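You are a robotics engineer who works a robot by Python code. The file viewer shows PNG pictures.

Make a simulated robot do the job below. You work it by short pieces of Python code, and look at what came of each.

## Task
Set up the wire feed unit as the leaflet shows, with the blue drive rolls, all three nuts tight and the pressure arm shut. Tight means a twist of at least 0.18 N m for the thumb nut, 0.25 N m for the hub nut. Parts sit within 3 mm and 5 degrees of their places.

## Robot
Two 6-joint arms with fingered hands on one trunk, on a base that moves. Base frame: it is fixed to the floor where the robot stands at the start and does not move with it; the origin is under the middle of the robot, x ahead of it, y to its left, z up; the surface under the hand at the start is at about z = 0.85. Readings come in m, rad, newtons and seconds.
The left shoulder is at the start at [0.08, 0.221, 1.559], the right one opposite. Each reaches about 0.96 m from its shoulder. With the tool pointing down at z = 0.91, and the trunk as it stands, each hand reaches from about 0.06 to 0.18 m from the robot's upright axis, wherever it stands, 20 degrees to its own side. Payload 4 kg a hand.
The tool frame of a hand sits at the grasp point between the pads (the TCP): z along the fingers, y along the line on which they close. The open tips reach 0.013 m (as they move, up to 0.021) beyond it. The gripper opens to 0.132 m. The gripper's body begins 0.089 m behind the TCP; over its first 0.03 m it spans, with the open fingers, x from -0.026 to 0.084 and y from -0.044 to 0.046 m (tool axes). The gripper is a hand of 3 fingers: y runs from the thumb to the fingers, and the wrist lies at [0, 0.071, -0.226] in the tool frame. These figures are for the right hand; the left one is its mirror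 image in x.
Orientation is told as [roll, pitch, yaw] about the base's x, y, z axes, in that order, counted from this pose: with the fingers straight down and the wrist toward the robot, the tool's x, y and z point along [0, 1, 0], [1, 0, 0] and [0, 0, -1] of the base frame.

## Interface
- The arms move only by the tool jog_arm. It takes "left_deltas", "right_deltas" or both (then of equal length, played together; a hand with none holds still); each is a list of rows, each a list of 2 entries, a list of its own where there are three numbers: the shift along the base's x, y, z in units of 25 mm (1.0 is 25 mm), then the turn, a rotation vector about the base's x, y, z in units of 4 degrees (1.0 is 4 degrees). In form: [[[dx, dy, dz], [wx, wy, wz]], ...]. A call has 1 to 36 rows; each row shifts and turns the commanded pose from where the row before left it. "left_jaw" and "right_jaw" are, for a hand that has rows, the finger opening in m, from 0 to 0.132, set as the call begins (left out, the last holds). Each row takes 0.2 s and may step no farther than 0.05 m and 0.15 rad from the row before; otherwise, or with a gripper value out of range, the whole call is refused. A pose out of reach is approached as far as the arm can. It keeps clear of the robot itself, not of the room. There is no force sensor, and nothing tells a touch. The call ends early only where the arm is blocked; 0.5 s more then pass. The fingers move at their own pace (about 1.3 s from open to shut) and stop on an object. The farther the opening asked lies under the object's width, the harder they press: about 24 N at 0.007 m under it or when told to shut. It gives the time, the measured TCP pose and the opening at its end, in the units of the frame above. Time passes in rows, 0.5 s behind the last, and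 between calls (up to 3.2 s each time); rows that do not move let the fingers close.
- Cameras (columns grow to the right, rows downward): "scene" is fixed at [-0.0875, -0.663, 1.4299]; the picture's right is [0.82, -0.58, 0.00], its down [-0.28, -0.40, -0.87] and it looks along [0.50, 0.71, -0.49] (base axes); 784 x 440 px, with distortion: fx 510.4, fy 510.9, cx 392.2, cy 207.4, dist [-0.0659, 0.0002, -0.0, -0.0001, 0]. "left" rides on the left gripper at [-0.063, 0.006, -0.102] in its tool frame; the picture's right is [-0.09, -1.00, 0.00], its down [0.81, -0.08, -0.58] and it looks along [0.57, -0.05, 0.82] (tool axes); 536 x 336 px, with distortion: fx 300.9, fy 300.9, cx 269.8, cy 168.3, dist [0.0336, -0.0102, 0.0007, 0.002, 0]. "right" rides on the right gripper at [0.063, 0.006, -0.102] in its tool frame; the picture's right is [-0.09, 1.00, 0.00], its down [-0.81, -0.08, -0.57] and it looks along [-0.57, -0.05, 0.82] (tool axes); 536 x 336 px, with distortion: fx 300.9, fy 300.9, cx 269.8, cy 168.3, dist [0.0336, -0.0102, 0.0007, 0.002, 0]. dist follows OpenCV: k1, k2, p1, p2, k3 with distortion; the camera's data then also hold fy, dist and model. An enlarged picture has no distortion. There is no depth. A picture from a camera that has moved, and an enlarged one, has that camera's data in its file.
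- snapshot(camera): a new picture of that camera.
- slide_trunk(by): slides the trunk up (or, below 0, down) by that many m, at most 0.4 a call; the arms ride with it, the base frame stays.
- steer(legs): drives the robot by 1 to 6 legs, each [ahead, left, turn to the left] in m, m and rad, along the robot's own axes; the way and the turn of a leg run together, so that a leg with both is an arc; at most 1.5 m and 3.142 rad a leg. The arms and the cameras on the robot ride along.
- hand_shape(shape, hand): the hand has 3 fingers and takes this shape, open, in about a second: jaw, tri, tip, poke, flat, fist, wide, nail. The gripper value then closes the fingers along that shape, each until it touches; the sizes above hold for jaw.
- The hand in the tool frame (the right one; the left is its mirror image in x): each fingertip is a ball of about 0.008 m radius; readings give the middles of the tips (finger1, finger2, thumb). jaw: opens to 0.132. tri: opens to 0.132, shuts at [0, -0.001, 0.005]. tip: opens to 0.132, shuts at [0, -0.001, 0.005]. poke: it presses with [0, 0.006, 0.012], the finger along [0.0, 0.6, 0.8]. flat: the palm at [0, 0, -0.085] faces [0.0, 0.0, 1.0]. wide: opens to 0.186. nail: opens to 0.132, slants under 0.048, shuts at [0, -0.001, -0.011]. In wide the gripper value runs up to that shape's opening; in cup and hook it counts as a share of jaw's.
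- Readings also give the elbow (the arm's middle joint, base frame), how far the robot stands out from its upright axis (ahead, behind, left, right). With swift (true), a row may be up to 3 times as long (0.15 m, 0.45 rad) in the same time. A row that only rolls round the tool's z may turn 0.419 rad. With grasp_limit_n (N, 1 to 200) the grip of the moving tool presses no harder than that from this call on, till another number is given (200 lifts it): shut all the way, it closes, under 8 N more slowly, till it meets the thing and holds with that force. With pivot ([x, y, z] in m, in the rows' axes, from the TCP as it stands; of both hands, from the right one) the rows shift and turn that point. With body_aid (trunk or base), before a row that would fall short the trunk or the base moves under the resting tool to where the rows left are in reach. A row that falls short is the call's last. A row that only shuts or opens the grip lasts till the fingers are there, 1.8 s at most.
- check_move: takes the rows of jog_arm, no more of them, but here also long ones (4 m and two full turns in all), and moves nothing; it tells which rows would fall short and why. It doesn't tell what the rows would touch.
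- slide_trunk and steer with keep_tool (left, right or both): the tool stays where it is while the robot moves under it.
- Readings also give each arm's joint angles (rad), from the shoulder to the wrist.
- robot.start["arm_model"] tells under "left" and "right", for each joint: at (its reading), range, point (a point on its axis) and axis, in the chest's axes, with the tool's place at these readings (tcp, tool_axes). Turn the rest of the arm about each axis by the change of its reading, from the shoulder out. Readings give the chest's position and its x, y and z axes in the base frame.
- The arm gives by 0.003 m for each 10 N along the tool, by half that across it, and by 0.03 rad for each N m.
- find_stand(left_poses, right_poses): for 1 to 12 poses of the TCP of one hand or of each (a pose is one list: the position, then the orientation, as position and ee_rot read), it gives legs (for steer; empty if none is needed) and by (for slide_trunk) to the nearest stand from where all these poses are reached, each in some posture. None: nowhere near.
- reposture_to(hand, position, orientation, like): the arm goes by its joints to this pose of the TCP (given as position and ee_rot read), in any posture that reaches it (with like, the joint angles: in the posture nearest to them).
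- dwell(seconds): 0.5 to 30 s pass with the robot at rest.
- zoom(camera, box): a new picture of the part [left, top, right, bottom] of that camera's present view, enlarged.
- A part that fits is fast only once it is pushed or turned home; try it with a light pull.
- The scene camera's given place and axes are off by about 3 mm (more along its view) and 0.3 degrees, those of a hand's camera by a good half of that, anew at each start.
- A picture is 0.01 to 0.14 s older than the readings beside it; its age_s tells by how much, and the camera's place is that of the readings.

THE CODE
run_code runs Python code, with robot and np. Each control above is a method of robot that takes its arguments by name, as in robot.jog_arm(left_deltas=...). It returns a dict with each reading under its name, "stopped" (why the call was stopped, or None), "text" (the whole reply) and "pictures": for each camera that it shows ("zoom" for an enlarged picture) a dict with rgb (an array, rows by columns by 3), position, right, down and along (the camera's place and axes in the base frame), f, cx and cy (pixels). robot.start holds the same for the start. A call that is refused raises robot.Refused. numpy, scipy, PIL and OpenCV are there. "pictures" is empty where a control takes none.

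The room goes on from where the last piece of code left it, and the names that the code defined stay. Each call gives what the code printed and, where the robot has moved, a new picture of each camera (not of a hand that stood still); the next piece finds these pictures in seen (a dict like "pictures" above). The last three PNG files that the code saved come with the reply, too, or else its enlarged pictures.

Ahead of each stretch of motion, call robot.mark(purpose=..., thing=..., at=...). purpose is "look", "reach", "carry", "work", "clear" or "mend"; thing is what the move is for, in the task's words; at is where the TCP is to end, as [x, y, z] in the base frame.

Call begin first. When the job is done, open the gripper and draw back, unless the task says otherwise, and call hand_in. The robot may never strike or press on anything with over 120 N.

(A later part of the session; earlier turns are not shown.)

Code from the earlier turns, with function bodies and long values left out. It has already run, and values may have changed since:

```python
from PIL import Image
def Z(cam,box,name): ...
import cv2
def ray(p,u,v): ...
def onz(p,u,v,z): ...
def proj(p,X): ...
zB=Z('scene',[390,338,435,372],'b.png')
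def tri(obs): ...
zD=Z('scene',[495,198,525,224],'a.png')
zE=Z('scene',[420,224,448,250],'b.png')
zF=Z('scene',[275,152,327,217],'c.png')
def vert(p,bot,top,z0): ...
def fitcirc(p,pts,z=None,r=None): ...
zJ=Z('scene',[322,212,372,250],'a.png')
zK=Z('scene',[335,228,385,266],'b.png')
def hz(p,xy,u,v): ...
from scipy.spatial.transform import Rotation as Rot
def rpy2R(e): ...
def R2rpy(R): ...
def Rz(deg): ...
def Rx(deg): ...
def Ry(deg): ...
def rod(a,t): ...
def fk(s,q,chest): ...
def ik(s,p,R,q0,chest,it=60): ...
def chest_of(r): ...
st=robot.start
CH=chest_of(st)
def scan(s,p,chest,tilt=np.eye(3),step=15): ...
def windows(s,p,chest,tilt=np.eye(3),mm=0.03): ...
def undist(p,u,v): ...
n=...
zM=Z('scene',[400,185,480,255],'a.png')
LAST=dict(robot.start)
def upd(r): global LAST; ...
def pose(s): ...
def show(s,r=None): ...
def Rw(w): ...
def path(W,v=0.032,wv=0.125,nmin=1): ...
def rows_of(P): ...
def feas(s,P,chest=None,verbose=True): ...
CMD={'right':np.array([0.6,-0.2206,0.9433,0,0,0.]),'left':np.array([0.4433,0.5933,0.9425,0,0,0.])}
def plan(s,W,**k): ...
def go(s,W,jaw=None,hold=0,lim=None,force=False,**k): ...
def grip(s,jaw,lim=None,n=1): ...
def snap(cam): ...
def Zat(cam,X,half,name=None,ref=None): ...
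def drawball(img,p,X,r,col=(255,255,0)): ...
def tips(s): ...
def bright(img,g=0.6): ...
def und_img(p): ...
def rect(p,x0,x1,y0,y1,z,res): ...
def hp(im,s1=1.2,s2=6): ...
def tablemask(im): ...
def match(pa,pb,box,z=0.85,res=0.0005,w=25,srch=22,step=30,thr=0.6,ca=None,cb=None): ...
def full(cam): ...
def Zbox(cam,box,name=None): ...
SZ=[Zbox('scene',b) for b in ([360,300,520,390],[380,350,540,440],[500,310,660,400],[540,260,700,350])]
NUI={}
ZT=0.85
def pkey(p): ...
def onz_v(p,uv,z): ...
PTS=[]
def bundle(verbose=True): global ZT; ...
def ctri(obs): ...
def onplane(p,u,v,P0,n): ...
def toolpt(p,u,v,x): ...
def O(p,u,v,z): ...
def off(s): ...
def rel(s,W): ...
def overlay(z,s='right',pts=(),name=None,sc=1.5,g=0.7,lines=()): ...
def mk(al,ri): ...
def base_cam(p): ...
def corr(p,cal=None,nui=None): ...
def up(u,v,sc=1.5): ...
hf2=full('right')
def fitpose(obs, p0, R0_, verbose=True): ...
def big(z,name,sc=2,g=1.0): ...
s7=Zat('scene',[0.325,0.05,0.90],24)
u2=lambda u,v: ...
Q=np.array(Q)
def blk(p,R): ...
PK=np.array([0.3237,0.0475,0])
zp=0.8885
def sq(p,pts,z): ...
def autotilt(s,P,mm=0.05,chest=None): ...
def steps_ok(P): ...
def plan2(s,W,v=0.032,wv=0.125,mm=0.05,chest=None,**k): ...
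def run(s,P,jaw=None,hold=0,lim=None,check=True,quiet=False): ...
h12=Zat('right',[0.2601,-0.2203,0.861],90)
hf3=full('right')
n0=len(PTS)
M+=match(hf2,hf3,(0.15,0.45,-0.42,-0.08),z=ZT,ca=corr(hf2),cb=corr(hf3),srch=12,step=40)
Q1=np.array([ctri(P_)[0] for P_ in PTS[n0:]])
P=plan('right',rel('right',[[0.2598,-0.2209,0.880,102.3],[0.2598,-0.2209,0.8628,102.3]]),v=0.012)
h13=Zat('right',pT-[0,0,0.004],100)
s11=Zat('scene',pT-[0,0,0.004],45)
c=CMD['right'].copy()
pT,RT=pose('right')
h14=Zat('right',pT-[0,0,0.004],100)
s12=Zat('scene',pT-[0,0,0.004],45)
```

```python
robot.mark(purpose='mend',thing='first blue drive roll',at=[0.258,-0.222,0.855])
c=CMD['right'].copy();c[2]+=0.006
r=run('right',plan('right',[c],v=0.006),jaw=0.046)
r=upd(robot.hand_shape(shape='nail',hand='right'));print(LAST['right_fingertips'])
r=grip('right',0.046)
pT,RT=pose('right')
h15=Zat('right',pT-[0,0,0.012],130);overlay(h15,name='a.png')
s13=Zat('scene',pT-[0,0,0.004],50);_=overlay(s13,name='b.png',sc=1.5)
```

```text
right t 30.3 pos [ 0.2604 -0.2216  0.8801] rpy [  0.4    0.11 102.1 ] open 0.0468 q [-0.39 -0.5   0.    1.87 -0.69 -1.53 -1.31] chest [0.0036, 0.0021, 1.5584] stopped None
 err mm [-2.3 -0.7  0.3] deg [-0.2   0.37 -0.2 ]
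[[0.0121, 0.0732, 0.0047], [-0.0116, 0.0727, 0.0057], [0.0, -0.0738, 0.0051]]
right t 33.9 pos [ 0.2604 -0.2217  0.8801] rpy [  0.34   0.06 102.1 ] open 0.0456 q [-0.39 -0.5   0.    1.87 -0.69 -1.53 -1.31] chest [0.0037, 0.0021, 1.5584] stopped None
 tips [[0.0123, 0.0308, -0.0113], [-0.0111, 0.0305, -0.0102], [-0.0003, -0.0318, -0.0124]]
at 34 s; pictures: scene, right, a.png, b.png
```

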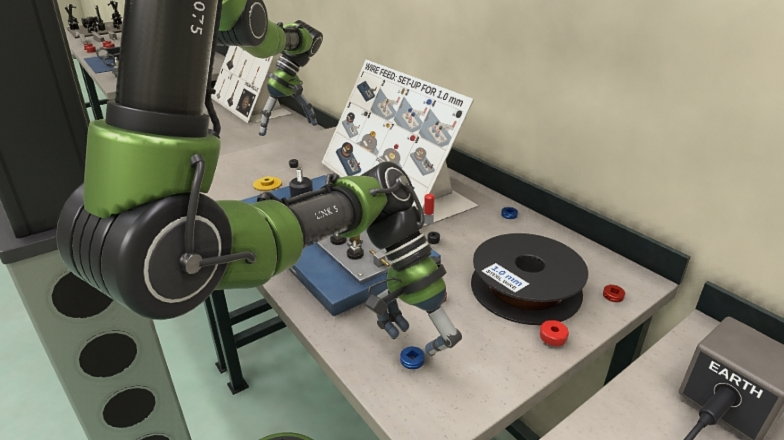

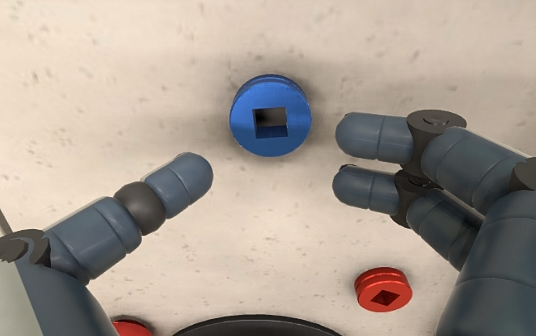

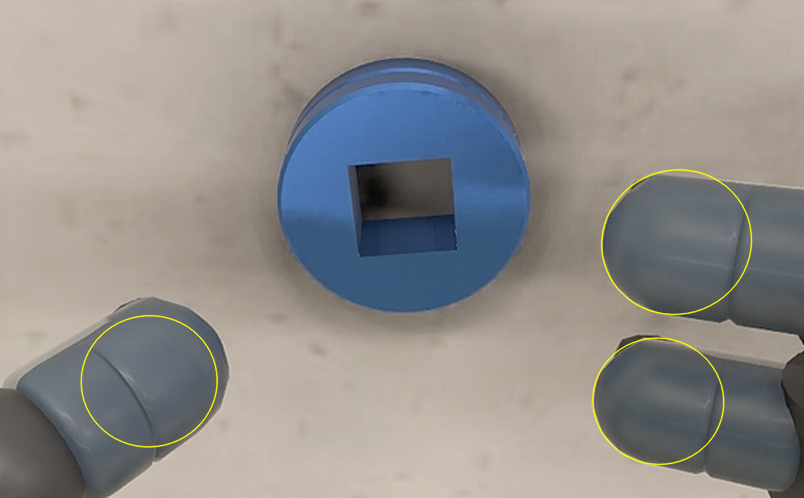

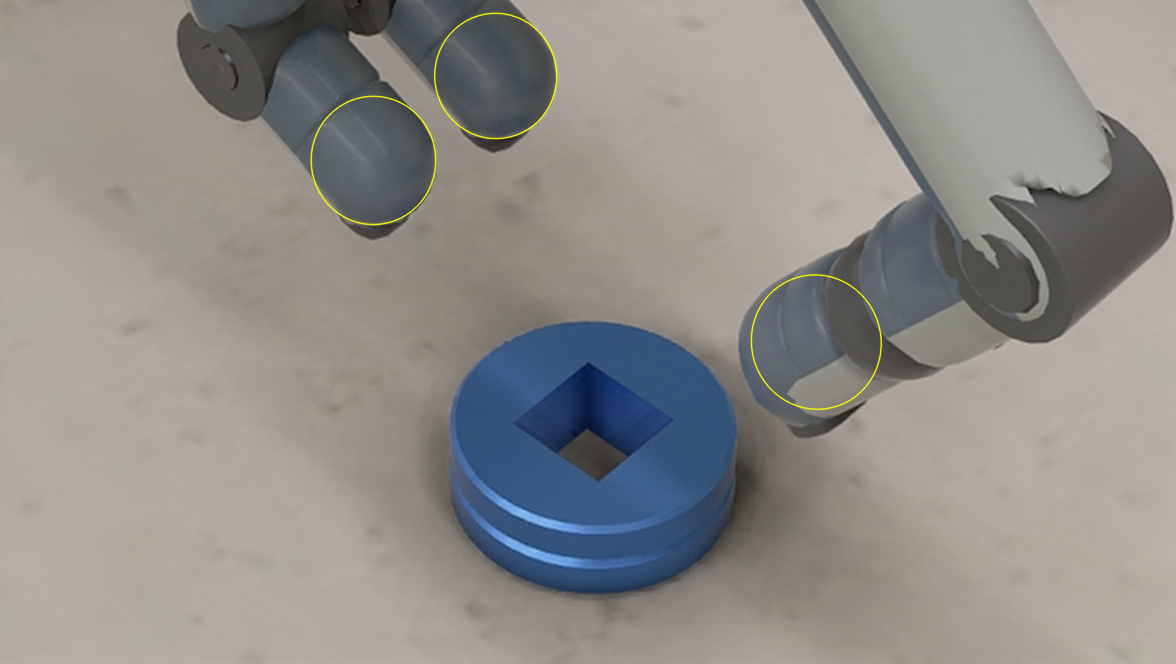

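```python
pT,RT=pose('right')
print('f1 nail',toolpt(s13,*up(373,239),0.012),'f2 nail',toolpt(s13,*up(495,151),-0.012),'thumb nail',toolpt(s13,*up(802,436),0.0),toolpt(s13,*up(863,405),0.0))
print('DIP',toolpt(s13,*up(215,66),0.021),'thumb IP',toolpt(s13,*up(880,300),0),'thumb knuckle',toolpt(s13,*up(1000,275),0.012))
Q1=np.array([ctri([(h15,*up(*a)),(s13,*up(*b))])[0] for a,b in zip([(451,157),(348,166),(359,257),(457,249)],[(513,423),(598,482),(674,420),(588,362)])])
print(Q1,Q1.mean(0),sq(s13,[up(*b) for b in [(513,423),(598,482),(674,420),(588,362)]],0.8605))
print('roll bottom edge',hz(corr(s13),O(s13,*up(593,535),0.8598),*up(593,593)))
```

```text
f1 nail [0.012  0.031  0.0026] f2 nail [-0.012   0.0311  0.0039] thumb nail [ 0.     -0.0307  0.0041] [ 0.     -0.0397 -0.0073]
DIP [ 0.021   0.0504 -0.0209] thumb IP [ 0.     -0.0414 -0.0258] thumb knuckle [ 0.012  -0.0667 -0.0549]
[[ 0.2477 -0.2172  0.8609]
 [ 0.2507 -0.2314  0.8607]
 [ 0.2651 -0.2286  0.8607]
 [ 0.2621 -0.2142  0.8608]] [ 0.2564 -0.2229  0.8608] (array([ 0.2565, -0.2226,  0.8605]), np.float64(11.179450318519569), np.float64(0.014699148697426003))
roll bottom edge [ 0.2454 -0.2376  0.8496]
at 34 s; pictures: none, as the robot has not moved
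```

```python
P=plan('right',rel('right',[[0.2563,-0.2235,0.866,102.3],[0.2560,-0.2235,0.8465,102.3]]),v=0.010)
r=run('right',P)
pT,RT=pose('right')
s14=Zat('scene',pT+[0,0,0.008],45);_=overlay(s14,name='c.png',sc=1)
r=grip('right',0.0,lim=6)
pT,RT=pose('right')
h16=Zat('right',pT+[0,0,0.01],110);overlay(h16,name='a.png')
s15=Zat('scene',pT+[0,0,0.008],45);_=overlay(s15,name='b.png',sc=1)
```

```text
right t 35.3 pos [ 0.2559 -0.2239  0.8485] rpy [  0.17   0.17 101.99] open 0.0462 q [-0.39 -0.48  0.    1.76 -0.69 -1.46 -1.25] chest [0.0034, 0.0022, 1.5586] stopped None
 err mm [-2.4 -1.2  2.3] deg [-0.2   0.13 -0.31]
right t 36.1 pos [ 0.2564 -0.2243  0.8488] rpy [  0.29   0.34 102.1 ] open 0.0309 q [-0.39 -0.48  0.    1.76 -0.7  -1.46 -1.24] chest [0.0034, 0.0021, 1.5585] stopped None
 tips [[0.0118, 0.0214, -0.0107], [-0.0115, 0.0215, -0.0098], [0.0011, -0.0263, -0.0118]]
at 36 s; pictures: scene, right, c.png, a.png, b.png
```

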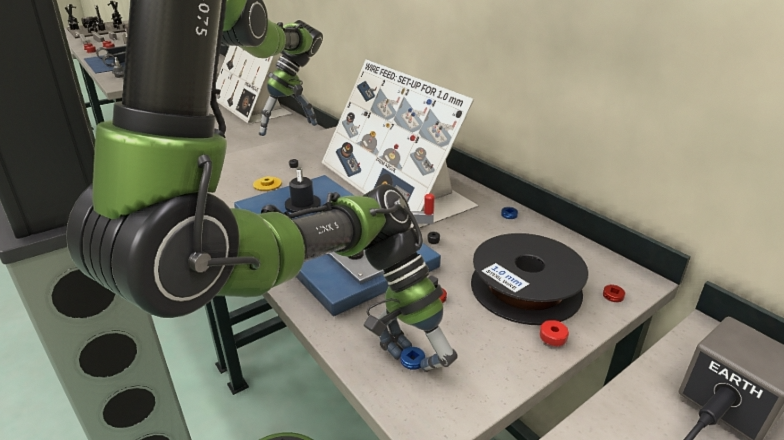

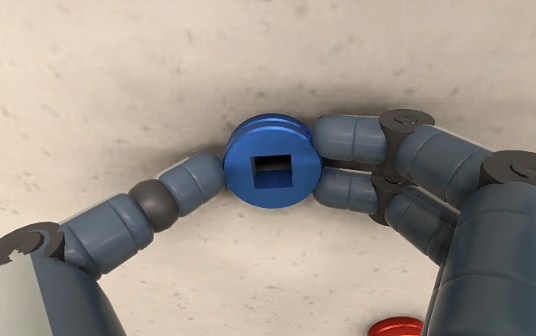

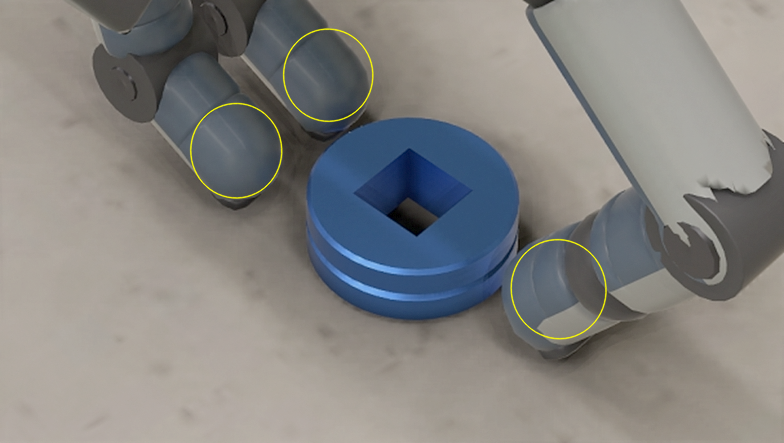

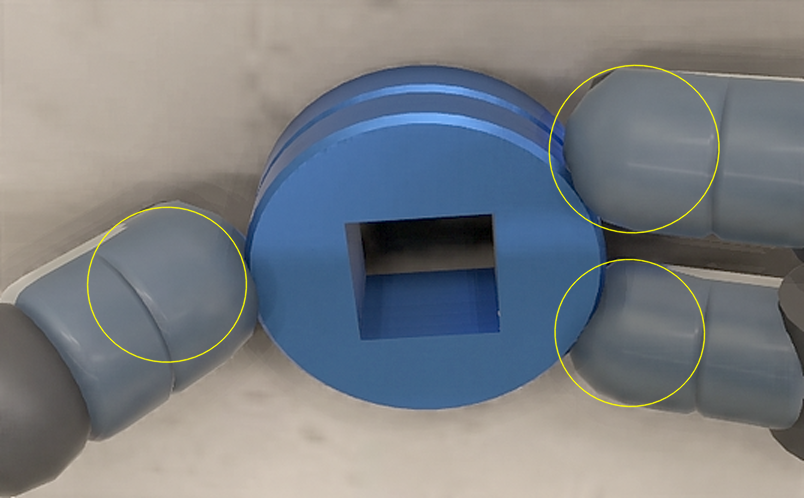

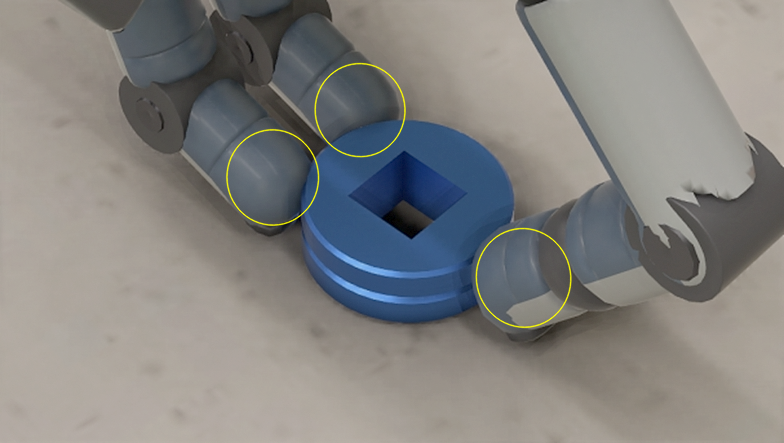

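```python
c=CMD['right'].copy();c[2]+=0.002
r=run('right',plan('right',[c]),hold=2);print(LAST['right_fingertips'])
c[2]+=0.010
r=run('right',plan('right',[c],v=0.004));print(LAST['right_fingertips'])
pT,RT=pose('right')
h16=Zat('right',pT+[0,0,0.01],110);overlay(h16,name='a.png')
s15=Zat('scene',pT+[0,0,0.008],45);_=overlay(s15,name='b.png',sc=1.5)
```

```text
right t 36.9 pos [ 0.2559 -0.2238  0.8487] rpy [  0.06   0.11 102.1 ] open 0.0317 q [-0.39 -0.49  0.    1.77 -0.69 -1.46 -1.24] chest [0.0036, 0.0021, 1.5584] stopped None
 err mm [-2.4 -1.1  0.5] deg [-0.12  0.03 -0.2 ]
[[0.0118, 0.0214, -0.0107], [-0.0112, 0.0216, -0.0114], [0.0006, -0.0261, -0.0131]]
right t 38.3 pos [ 0.2569 -0.223   0.8587] rpy [  0.06   0.11 102.1 ] open 0.0317 q [-0.39 -0.5   0.    1.8  -0.69 -1.48 -1.26] chest [0.0037, 0.002, 1.5584] stopped None
 err mm [-1.4 -0.3  0.5] deg [-0.12  0.03 -0.2 ]
[[0.0118, 0.0214, -0.0107], [-0.0112, 0.0216, -0.0114], [0.0006, -0.0261, -0.0131]]
at 38 s; pictures: scene, right, a.png, b.png
```

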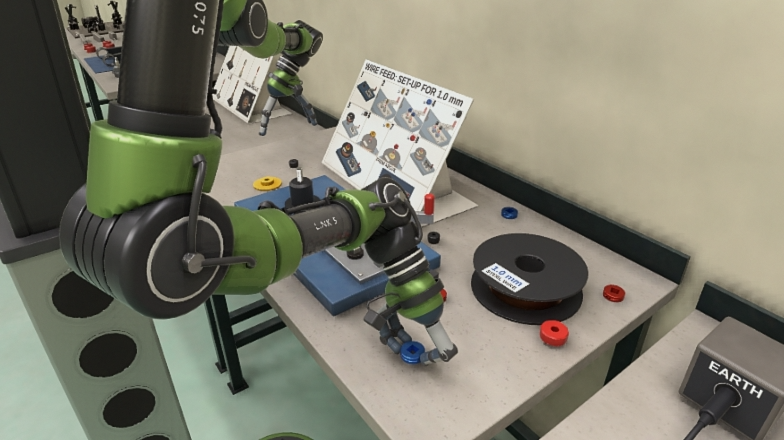

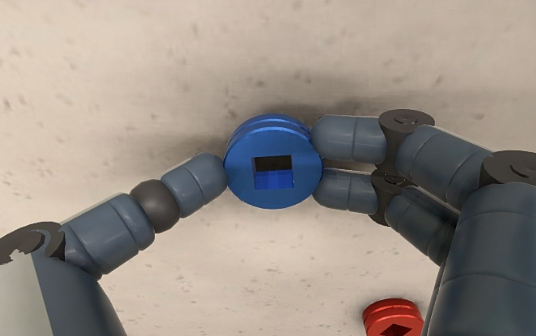

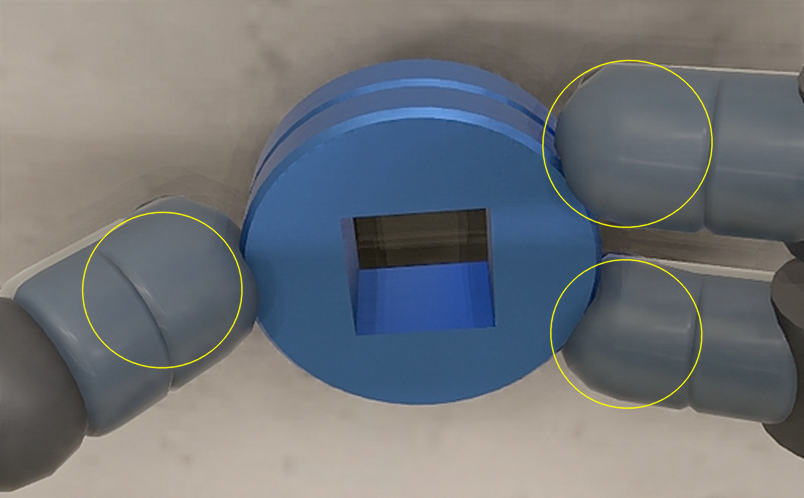

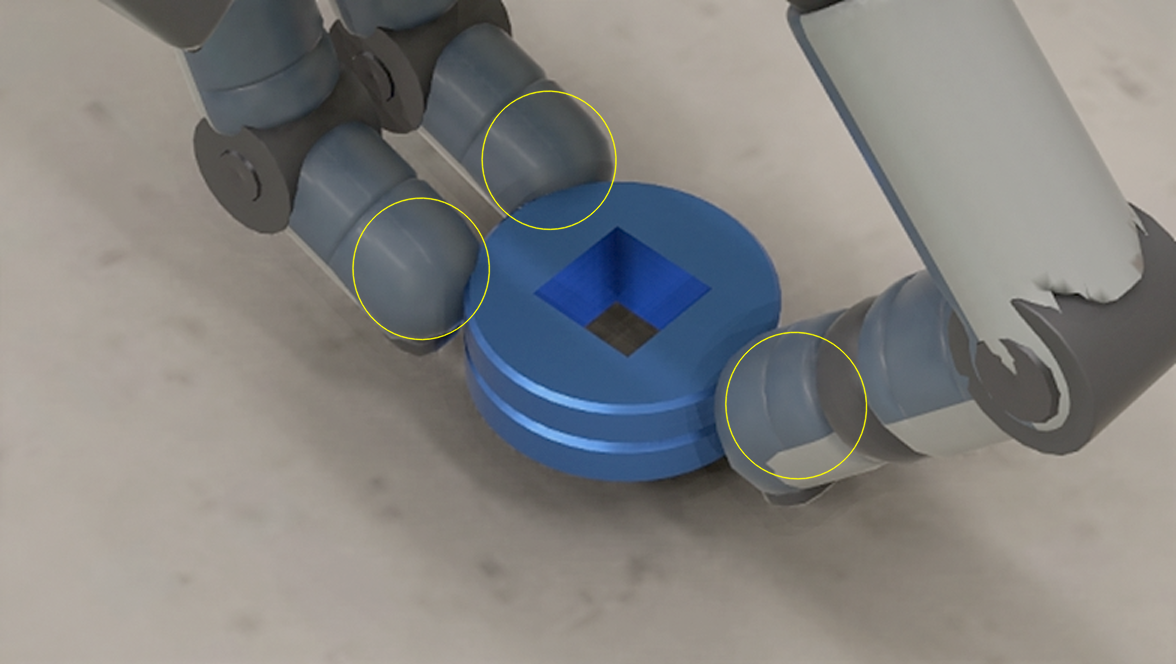

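```python
hs=0.00733
def rollfit(h,hp_,s,sp_):
    # corners in order (+x,-y),(+x,+y),(-x,+y),(-x,-y) of the tool
    pT,RT=h['tool'][h['cam']];m=[(hs,-hs,0),(hs,hs,0),(-hs,hs,0),(-hs,-hs,0)]
    obs=[(h,*a,mm) for a,mm in zip(hp_,m) if a is not None]+[(s,*a,mm) for a,mm in zip(sp_,m) if a is not None]
    pb,Rb=fitpose(obs,pT,RT)
    print('top',pb,'rpy',np.degrees(R2rpy(Rb)),'in tool',RT.T@(pb-pT),np.degrees(Rot.from_matrix(RT.T@Rb).as_rotvec()))
    return RT.T@(pb-pT),RT.T@Rb
rt,rR=rollfit(h16,[up(341,219),up(490,207),up(495,326),up(356,335)],s15,[up(628,357),up(535,293),up(617,227),up(712,288)])
def unit():
    global Q,PK,zp,SH,ztop
    i0=8;Q=np.array([ctri(P_)[0] for P_ in PTS[i0:i0+13]]);zt=Q[:8,2].mean();zp=zt-0.0205
    g2=fitcirc(corr(zK),[(238,315),(255,346),(290,364),(335,370),(385,359),(420,338),(437,312)],z=zp)[0]
    g1=fitcirc(corr(zJ),[(198,335),(218,366),(250,380),(295,385),(345,373),(375,350),(388,325)],z=zp)[0]
    a,b=Q[:4].mean(0),Q[4:8].mean(0);print('posts',a,b,'yaw',np.degrees(np.arctan2(b[0]-a[0],a[1]-b[1])),'plate',zp)
    print('gears',g2,g1)
    print('stud tops',hz(corr(s7),g2,*up(623,370)),hz(corr(s7),g1,*up(258,74)))
    print('square near',[O(s7,*up(*q),zp+0.008) for q in [(523,569),(610,648),(744,590)]])
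    print('square far',[O(s7,*up(*q),zp+0.008) for q in [(165,272),(245,340),(377,289)]])
unit()
```

```text
res mm [0.17 0.08 0.21 0.17 0.17 0.05 0.25 0.14]
top [ 0.2571 -0.2225  0.8712] rpy [ -0.8036   0.8306 101.0492] in tool [-0.0002  0.0004 -0.0125] [ 0.7228 -0.8522  1.0472]
posts [0.3215 0.1163 0.9093] [ 0.3249 -0.0335  0.9092] yaw 1.3015488673462232 plate 0.8887524789306632
gears [0.3049 0.0176 0.0157] [0.3038 0.0778 0.0156]
stud tops [0.3049 0.0177 0.9186] [0.3038 0.0778 0.9184]
square near [array([0.2983, 0.025 , 0.8968]), array([0.2981, 0.0104, 0.8968]), array([0.3121, 0.0112, 0.8968])]
square far [array([0.2966, 0.0844, 0.8968]), array([0.2969, 0.0705, 0.8968]), array([0.3107, 0.0709, 0.8968])]
at 38 s; pictures: none, as the robot has not moved
```

```python
robot.mark(purpose='carry',thing='first blue drive roll',at=[0.305,0.018,0.897])
NEAR=np.array([0.3050,0.0178]);FAR=np.array([0.3038,0.0778])
Wf=[0,0,0,182.3,-0.7,0.85];Rf=Rw(Wf);print(np.degrees(R2rpy(Rf@rR)))
pf=np.r_[NEAR,0.9105]-Rf@(rt+rR@[0,0,0.012]);print(pf)
o=np.array([0.0018,0.0005,-0.0004,0,0,0])
W=[np.array(w)+o for w in [[0.260,-0.205,0.90,112,0,0],[0.283,-0.09,0.938,150,-0.4,0.5],[0.302,0.002,0.94,179,-0.7,0.85],[pf[0],pf[1],0.928,*Wf[3:]],[*pf,*Wf[3:]]]]
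P=plan('right',W,v=0.026);print(P[-7:]);r=run('right',P)
pT,RT=pose('right')
def sqline(c,z,h=0.007,yaw=1.3): return [np.r_[c[:2],z]+Rz(yaw)@[sx*h,sy*h,0] for sx,sy in ((1,1),(1,-1),(-1,-1),(-1,1),(1,1))]
h17=Zat('right',pT+[0,0,0.002],120);overlay(h17,s=None,name='a.png',lines=[sqline(NEAR,0.8968)],pts=[np.r_[NEAR,0.9185],np.r_[FAR,0.9185]])
s16=Zat('scene',pT+[0,0,0.0],32);_=overlay(s16,s=None,name='b.png',sc=1.5,lines=[sqline(NEAR,0.8968)],pts=[np.r_[NEAR,0.9185]])
```

```text
[   0.0039    0.0306 -178.7418]
[0.3053 0.0174 0.91  ]
[[  0.2885  -0.0715   0.9383 155.9497  -0.4685   0.5814]
 [  0.2929  -0.0501   0.9389 163.1616  -0.5587   0.6868]
 [  0.2973  -0.0287   0.9393 170.1388  -0.6402   0.7812]
 [  0.3016  -0.008    0.9396 176.2928  -0.6919   0.8407]
 [  0.3062   0.0136   0.9344 181.4234  -0.7      0.85  ]
 [  0.3071   0.0179   0.919  182.3     -0.7      0.85  ]
 [  0.3071   0.0179   0.9096 182.3     -0.7      0.85  ]]
right t 41.7 pos [0.3052 0.0175 0.9104] rpy [   0.8    -0.74 -177.62] open 0.0318 q [-0.99 -0.25  0.    1.79 -0.6  -1.18 -2.06] chest [0.0041, 0.0024, 1.5585] stopped None
 err mm [-1.9 -0.4  0.8] deg [0.05 0.05 0.08]
at 42 s; pictures: scene, right, a.png, b.png
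```

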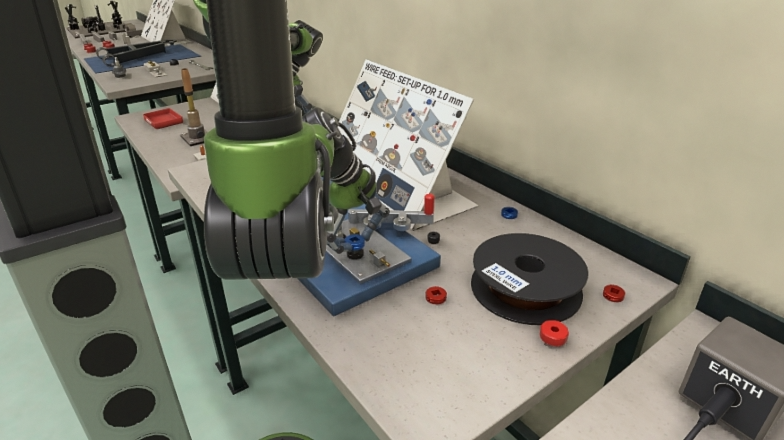

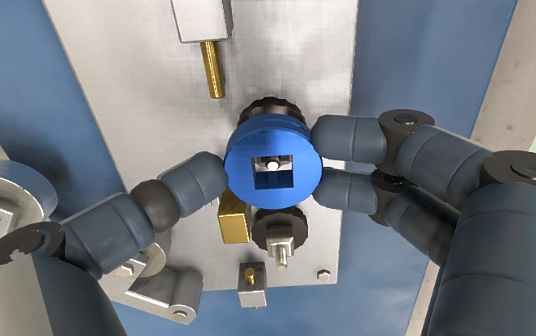

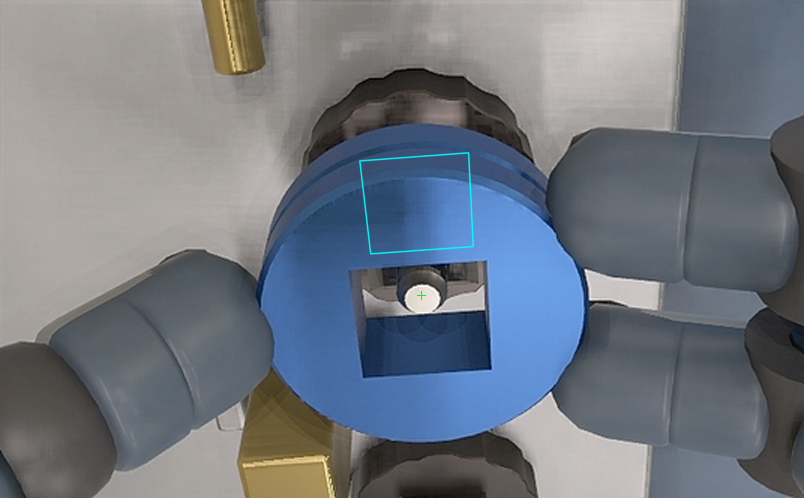

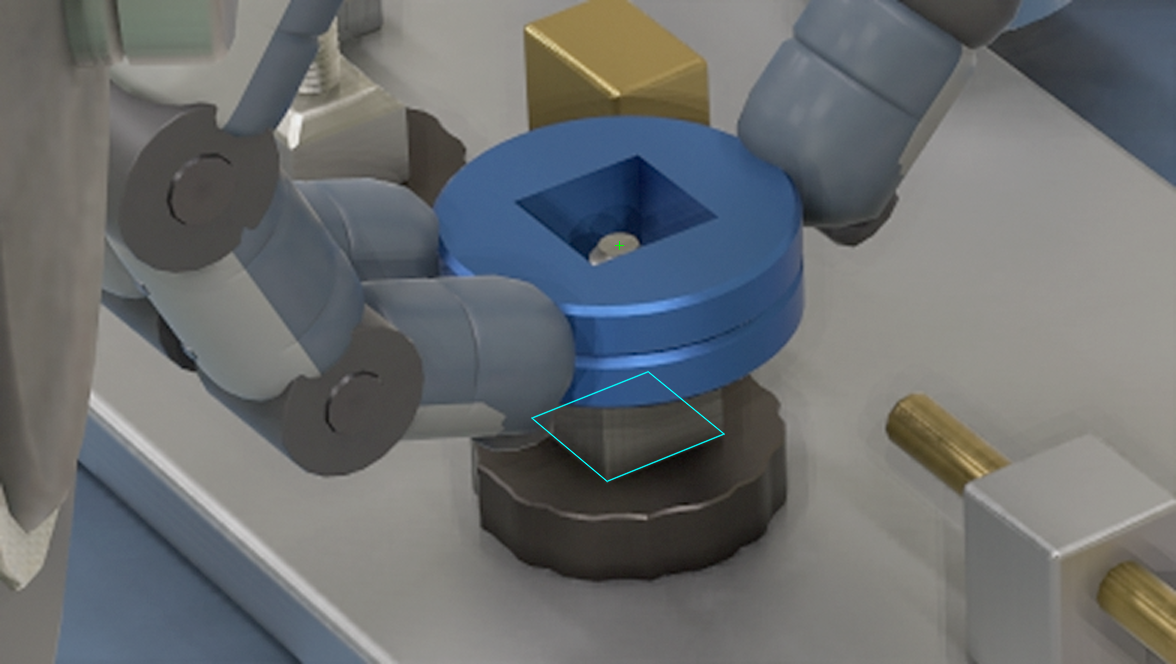

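```python
PTS.append([(h17,*up(422,298)),(s7,*up(623,370))])
h18=Zbox('right',[200,200,360,320]);big(h18,'a.png',2)
bundle();unit()
print('stud',ctri(PTS[-1]))
rt,rR=rollfit(h17,[up(349,271),up(486,260),up(492,370),up(362,378)],s16,[up(719,215),up(591,267),up(515,203),up(637,156)])
pT,RT=pose('right');print('roll bottom',pT+RT@(rt+rR@[0,0,0.012]))
```

```text
scene [-2.7  1.  -0.5 -0.6 -0.8  1.9] +- [1.2 1.4 1.4 1.  1.5 0.9]
right [-0.7 -1.  -1.4 -0.4 -2.8  2.7] +- [0.4 0.8 1.1 1.2 1.3 1.3]
left [-0.  0.  0.  0.  0.  0.] +- [1.6 1.6 1.6 3.  3.  3. ]
table 0.8489 +- 0.0013 rms 0.35 nuis max 1.6
posts [0.3214 0.1164 0.9093] [ 0.3248 -0.0335  0.9092] yaw 1.3082091270478455 plate 0.8887451171091554
gears [0.3049 0.0177 0.0157] [0.3038 0.0779 0.0156]
stud tops [0.3048 0.0177 0.9186] [0.3037 0.0779 0.9184]
square near [array([0.2982, 0.025 , 0.8967]), array([0.2981, 0.0105, 0.8967]), array([0.3121, 0.0113, 0.8967])]
square far [array([0.2966, 0.0845, 0.8967]), array([0.2968, 0.0705, 0.8967]), array([0.3107, 0.071 , 0.8967])]
stud (array([0.305 , 0.0181, 0.9184]), [0.03, 0.03])
res mm [0.05 0.08 0.37 0.19 0.24 0.18 0.17 0.22]
top [0.3051 0.0185 0.9223] rpy [   0.5536    0.6519 -178.8652] in tool [-0.0009  0.0002 -0.0119] [ 1.3818 -0.2496  1.2647]
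roll bottom [0.3052 0.0184 0.9103]
at 42 s; pictures: a.png
```

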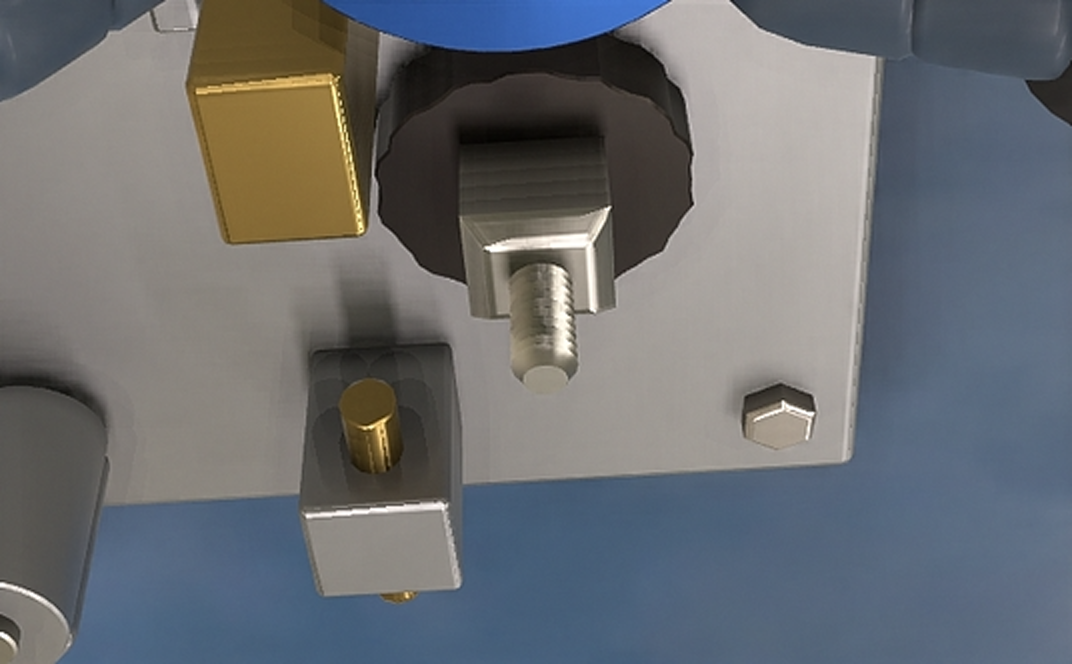

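```python
PTS.append([(h18,*u2(546,379)),(s7,*up(258,74))])
c=CMD['right'].copy();c[0]-=0.0002;c[1]-=0.0004;c[2]-=0.0145
r=run('right',plan('right',[c],v=0.003));print(LAST['right_fingertips'])
pT,RT=pose('right')
def circ(c,z,r): t=np.linspace(0,2*np.pi,50);return np.c_[c[0]+r*np.cos(t),c[1]+r*np.sin(t),np.full(50,z)]
L=[sqline(NEAR,0.9088,hs),circ(NEAR,0.8975,0.018)]
h19=Zat('right',pT+[0,0,0.01],120);overlay(h19,s=None,name='a.png',lines=L)
s17=Zat('scene',pT+[0,0,0.008],32);_=overlay(s17,s=None,name='b.png',sc=1.5,lines=L)
```

```text
right t 43.5 pos [0.3065 0.0158 0.8966] rpy [   0.8    -0.74 -177.62] open 0.0317 q [-0.99 -0.25  0.    1.74 -0.61 -1.14 -2.04] chest [0.0028, 0.0014, 1.5578] stopped None
 err mm [-0.4 -1.7  1.5] deg [0.05 0.05 0.08]
[[0.0118, 0.0214, -0.0107], [-0.0112, 0.0216, -0.0114], [0.0006, -0.0261, -0.0131]]
at 44 s; pictures: scene, right, a.png, b.png
```

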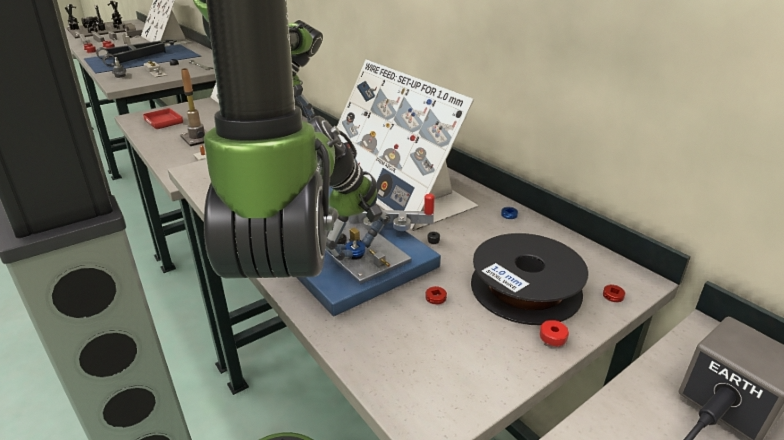

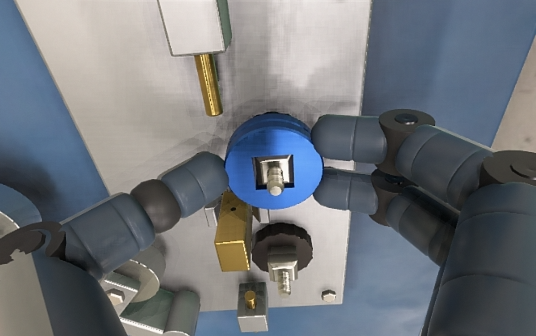

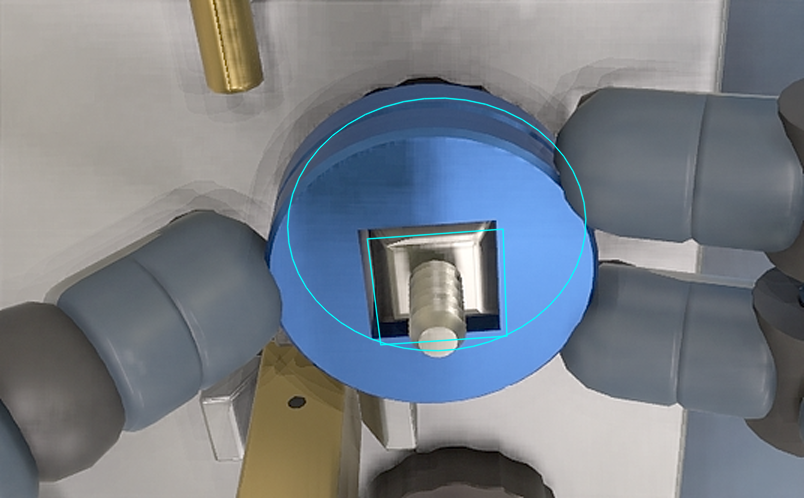

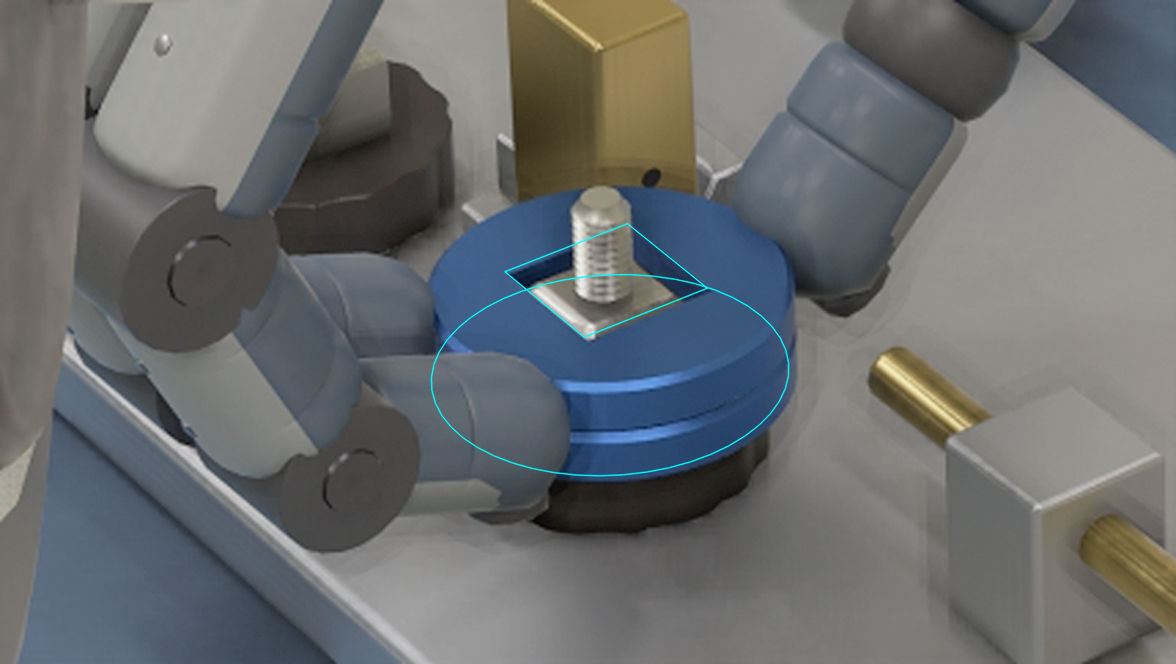

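```python
sc0=und_img(dict(st['pictures']['scene']));sc0['cam']='scene'
Image.fromarray(cv2.resize(sc0['rgb'][60:240,520:700],None,fx=4,fy=4,interpolation=cv2.INTER_CUBIC)).save('a.png')
x,R,Pj,Aj=fk('right',st['right_joint angles'],CH);wc=Pj[4]+[0.003,0,-0.001];print(wc,[((proj(corr(sc0),wc+[0,d,0])-[520,60])*4).round() for d in (0,-0.03,-0.05,-0.07)],'px per cm',np.linalg.norm(proj(corr(sc0),wc+[0,0,0.01])-proj(corr(sc0),wc))*4)
scn=full('scene');Image.fromarray(scn['rgb']).save('b.png')
lb=O(zM,218,288,ZT);lc=O(zM,637,134,ZT);print('leaflet foot',lb,lc)
n=np.cross(lc-lb,[0,0,1]);print('top corner',onplane(corr(scn),474,97,lb,n))
print('roll2',sq(zD,[(321,212),(384,185),(456,221),(392,250)],0.8607))
for dz in (-0.06,-0.07,-0.08,-0.09,-0.1):
    ch=(np.array(LAST['chest position'])+[0,0,dz],chest_of(LAST)[1])
    q,e,m=ik('right',np.array([0.70,-0.001,0.846]),Rw([0,0,0,188]),[-0.4,0.6,0,0.5,-0.3,-0.6,-2.6],ch);print(dz,q.round(2),round(e,4),round(m,2))
```

```text
[ 0.6706 -0.221   1.1692] [array([399., 180.]), array([467., 199.]), array([514., 213.]), array([564., 227.])] px per cm 24.773337568742267
Traceback (most recent call last):
  File "code52", line 6, in <module>
    lb=O(zM,218,288,ZT);lc=O(zM,637,134,ZT);print('leaflet foot',lb,lc)
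  File "code25", line 8, in O
    def O(p,u,v,z): return onz(corr(p),u,v,z)
                               ~~~~^^^
  File "code27", line 17, in corr
    cal=CAL[p['cam']] if cal is None else cal
            ~^^^^^^^
KeyError: 'cam'
at 44 s; pictures: a.png, b.png
```

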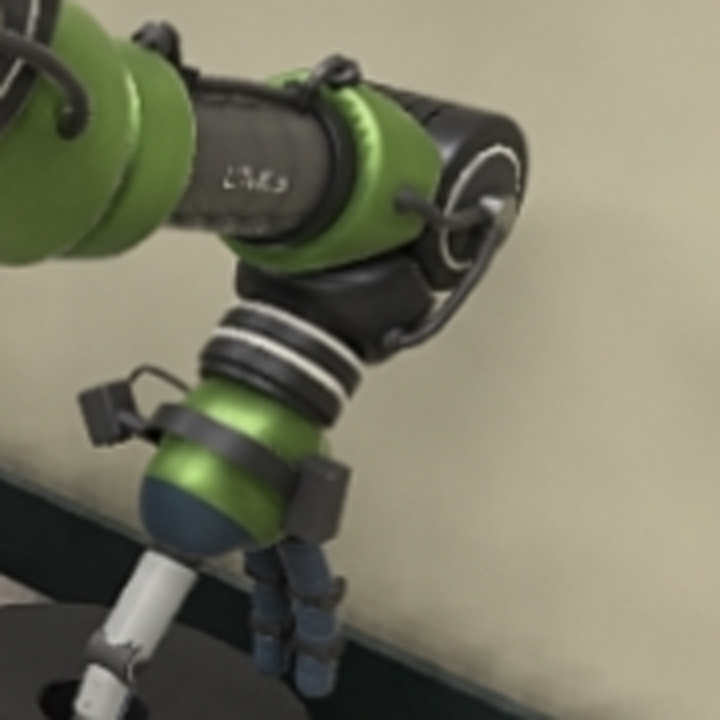

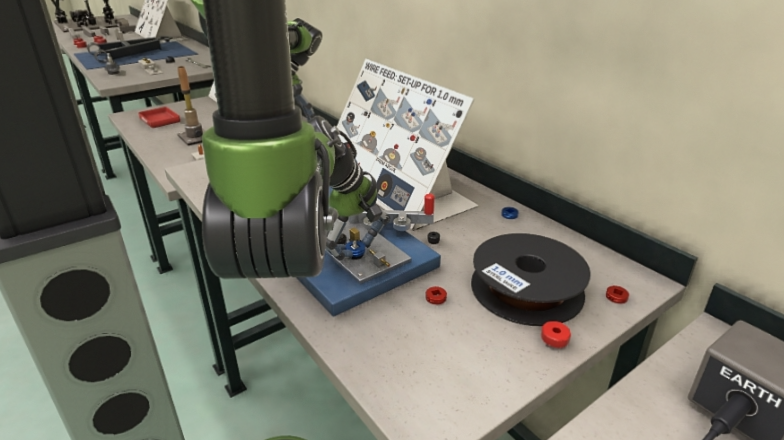

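```python
zM['cam']='scene'
lb=O(zM,218,288,ZT);lc=O(zM,637,134,ZT);print('leaflet foot',lb,lc)
n=np.cross(lc-lb,[0,0,1]);print('top corner',onplane(corr(scn),474,97,lb,n))
print('roll2',sq(zD,[(321,212),(384,185),(456,221),(392,250)],0.8607))
for dz in (-0.06,-0.07,-0.08,-0.09,-0.1):
    ch=(np.array(LAST['chest position'])+[0,0,dz],chest_of(LAST)[1])
    q,e,m=ik('right',np.array([0.70,-0.001,0.846]),Rw([0,0,0,184]),[-0.4,0.6,0,0.5,-0.3,-0.6,-2.6],ch);print(dz,q.round(2),round(e,4),round(m,2))
sW=Zbox('scene',[440,140,560,230],'a.png')
print('nut1',O(zE,390,186,ZT+0.017),O(zE,387,286,ZT),'nut2',O(zF,341,61,ZT+0.017),O(zF,344,95,ZT))
print('washer',O(zF,157,187,ZT+0.014),O(zF,162,220,ZT))
print('upstand foot',O(zD,300,0,ZT),O(zD,722,213,ZT))
```

```text
leaflet foot [0.4824 0.0741 0.8489] [0.673  0.07   0.8489]
top corner [0.6307 0.0709 1.1165]
roll2 (array([ 0.7003, -0.001 ,  0.8607]), np.float64(1.7042291187561025), np.float64(0.014697867235030408))
-0.06 [-0.37  0.94  0.    0.02 -0.53 -0.33 -2.41] 0.0136 -0.02
-0.07 [-0.37  0.8   0.    0.32 -0.4  -0.48 -2.55] 0.0044 0.28
-0.08 [-0.37  0.78  0.    0.39 -0.39 -0.53 -2.57] 0.0 0.36
-0.09 [-0.37  0.73  0.    0.52 -0.34 -0.61 -2.62] 0.0 0.38
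-0.1 [-0.37  0.7   0.    0.61 -0.32 -0.66 -2.65] 0.0 0.35
nut1 [0.4919 0.0146 0.8659] [0.4919 0.0144 0.8489] nut2 [0.4185 0.5214 0.8659] [0.4202 0.5262 0.8489]
washer [0.3159 0.4634 0.8629] [0.3163 0.464  0.8489]
upstand foot [0.7594 0.0731 0.8489] [ 0.7612 -0.0175  0.8489]
at 44 s; pictures: a.png
```

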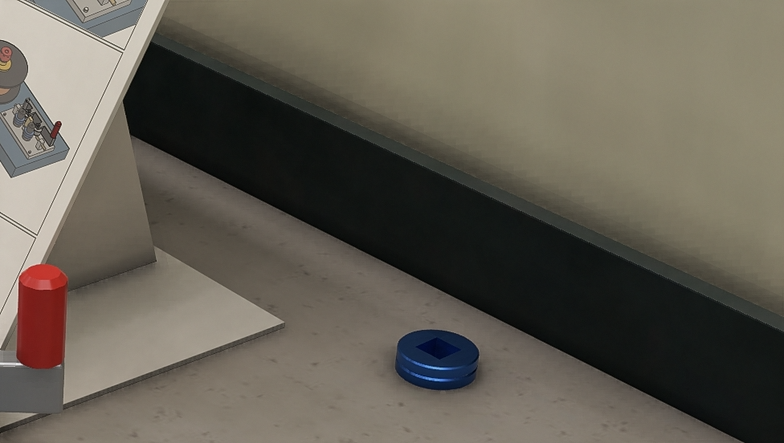

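```python
def trunk(by,**k):
    r=upd(robot.slide_trunk(by=by,**k))
    if r['stopped']: print(r['text'])
    for s in CMD:
        if k.get('keep_tool') not in (s,'both'): CMD[s][2]+=by
    show('right');show('left');return r
robot.mark(purpose='clear',thing='first blue drive roll',at=[0.306,0.017,0.925])
c=CMD['right'].copy();c[2]+=0.001
r=run('right',plan('right',[c]),jaw=0.046,hold=1)
robot.mark(purpose='reach',thing='second blue drive roll',at=[0.670,-0.003,0.855])
W=[[c[0],c[1],0.925,182.3,0,0],[0.33,0.005,0.945,182.3],[0.46,-0.04,0.955,182.3],[0.60,-0.02,0.94,182.3],[0.671,-0.0022,0.925,182.7]]
P=plan('right',W);feas('right',P);r=run('right',P)
r=trunk(-0.05)
R2=np.array([O(zD,*q,0.8607) for q in [(321,212),(384,185),(456,221),(392,250)]])
h20=Zat('right',[0.69,-0.001,0.865],130);overlay(h20,name='a.png',pts=R2)
s18=Zat('scene',[0.69,-0.001,0.88],45);_=overlay(s18,name='b.png',pts=R2)
```

```text
right t 44.5 pos [0.3059 0.0167 0.897 ] rpy [   0.8    -0.74 -177.62] open 0.0451 q [-0.99 -0.25  0.    1.75 -0.61 -1.14 -2.04] chest [0.0031, 0.0014, 1.5577] stopped None
 err mm [-1.  -0.8  0.9] deg [0.05 0.05 0.08]
n 15 margins [0.83, 0.77, 0.69, 0.68, 0.66, 0.56, 0.47, 0.42, 0.38, 0.36, 0.35, 0.34, 0.35, 0.36, 0.38, 0.4] q_end [-0.39  0.59  0.    0.74 -0.35 -0.69 -2.6 ]
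right t 48.2 pos [ 0.6712 -0.0018  0.9247] rpy [   0.11    0.   -177.56] open 0.045 q [-0.39  0.56  0.    0.79 -0.34 -0.72 -2.61] chest [0.0043, 0.0043, 1.5588] stopped None
 err mm [ 0.2  0.4 -0.3] deg [-0.11 -0.01 -0.26]
right t 49.5 pos [ 0.6702 -0.0015  0.8746] rpy [   0.11    0.   -177.56] open 0.045 q [-0.39  0.57  0.    0.79 -0.34 -0.72 -2.6 ] chest [0.0035, 0.0028, 1.5096] stopped None
left t 49.5 pos [0.4425 0.5924 0.8924] rpy [-0.11  0.11 -0.06] open 0.1319 q [ 0.71  0.58  0.    0.81 -0.46 -1.92 -0.76] chest [0.0035, 0.0028, 1.5096] stopped None
at 50 s; pictures: scene, right, left, a.png, b.png
```

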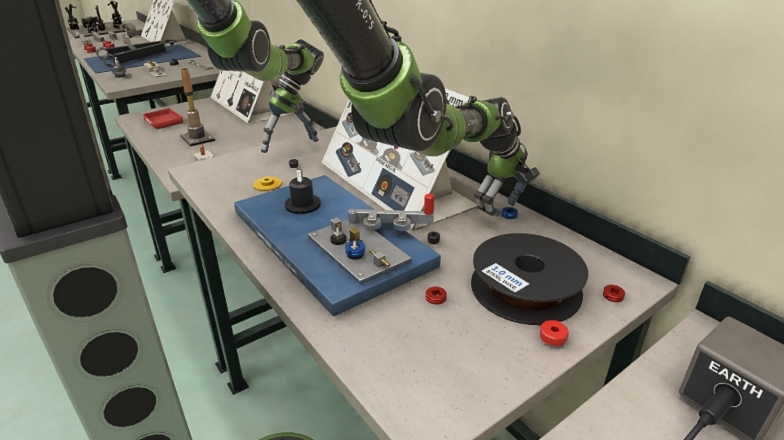

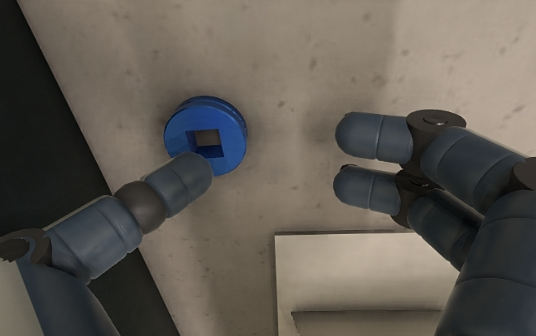

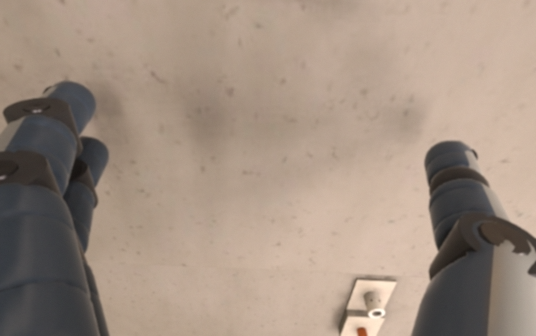

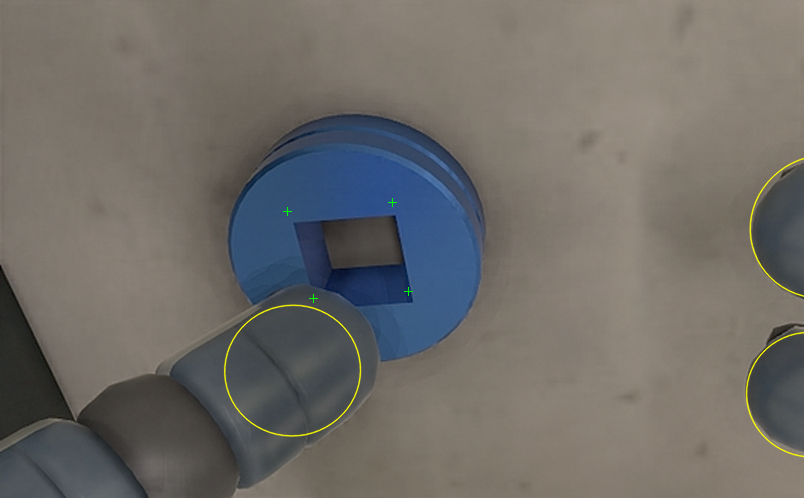

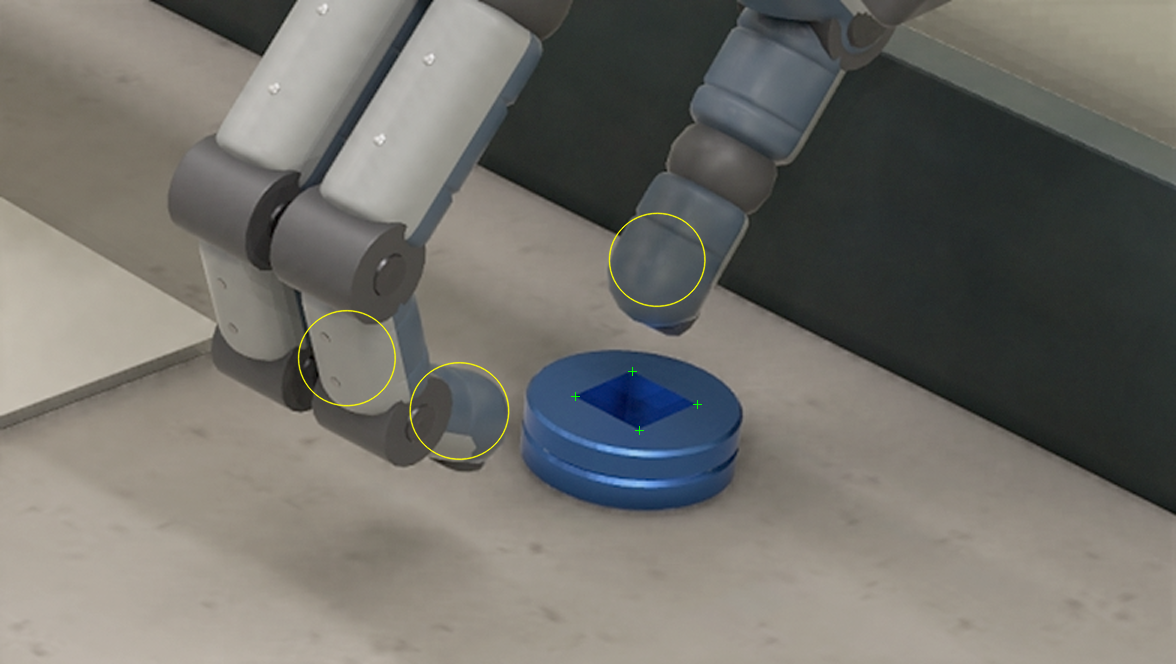

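```python
n0=len(PTS)
for a,b in zip([(293,223),(396,215),(413,301)],[(698,404),(639,430),(575,396)]): PTS.append([(h20,*up(*a)),(s18,*up(*b))])
hf4=full('right');M+=match(s18,hf4,(0.6,0.76,-0.08,0.07),z=ZT,ca=corr(s18),cb=corr(hf4),srch=10,w=18,step=20);print(len(M))
bundle()
R2=np.array([ctri(P_)[0] for P_ in PTS[n0:]]);c2=(R2[0]+R2[2])/2;print(R2,c2)
pT,RT=pose('right')
print('nail',toolpt(s18,*up(677,334),0.0),toolpt(s18,*up(677,334),0.004),'finger nail',toolpt(s18,*up(465,470),0.012),toolpt(s18,*up(465,470),0.016))
print('PIP',toolpt(s18,*up(388,275),0.023),'DIP',toolpt(s18,*up(420,420),0.021))
print('hole in tool',RT.T@(c2-pT))
```

```text
165
scene [-1.5  1.3 -0.7  0.  -2.3  1.6] +- [1.  1.4 1.2 0.9 1.1 0.7]
right [-0.8 -1.1 -1.6  0.1 -2.3  1.8] +- [0.3 0.8 1.1 1.1 1.2 1. ]
left [ 0.  0. -0. -0. -0.  0.] +- [1.6 1.6 1.6 3.  3.  3. ]
table 0.849 +- 0.0013 rms 0.37 nuis max 1.6
[[ 0.7078 -0.0074  0.8611]
 [ 0.693  -0.0077  0.8609]
 [ 0.6925  0.0067  0.8611]] [ 0.7002 -0.0003  0.8611]
nail [-0.     -0.0393  0.0037] [ 0.004  -0.034   0.0002] finger nail [0.012  0.0282 0.0014] [ 0.016   0.0331 -0.0022]
PIP [ 0.023   0.0659 -0.0529] DIP [ 0.021   0.0519 -0.0206]
hole in tool [ 0.0001 -0.03    0.0135]
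at 50 s; pictures: none, as the robot has not moved
```

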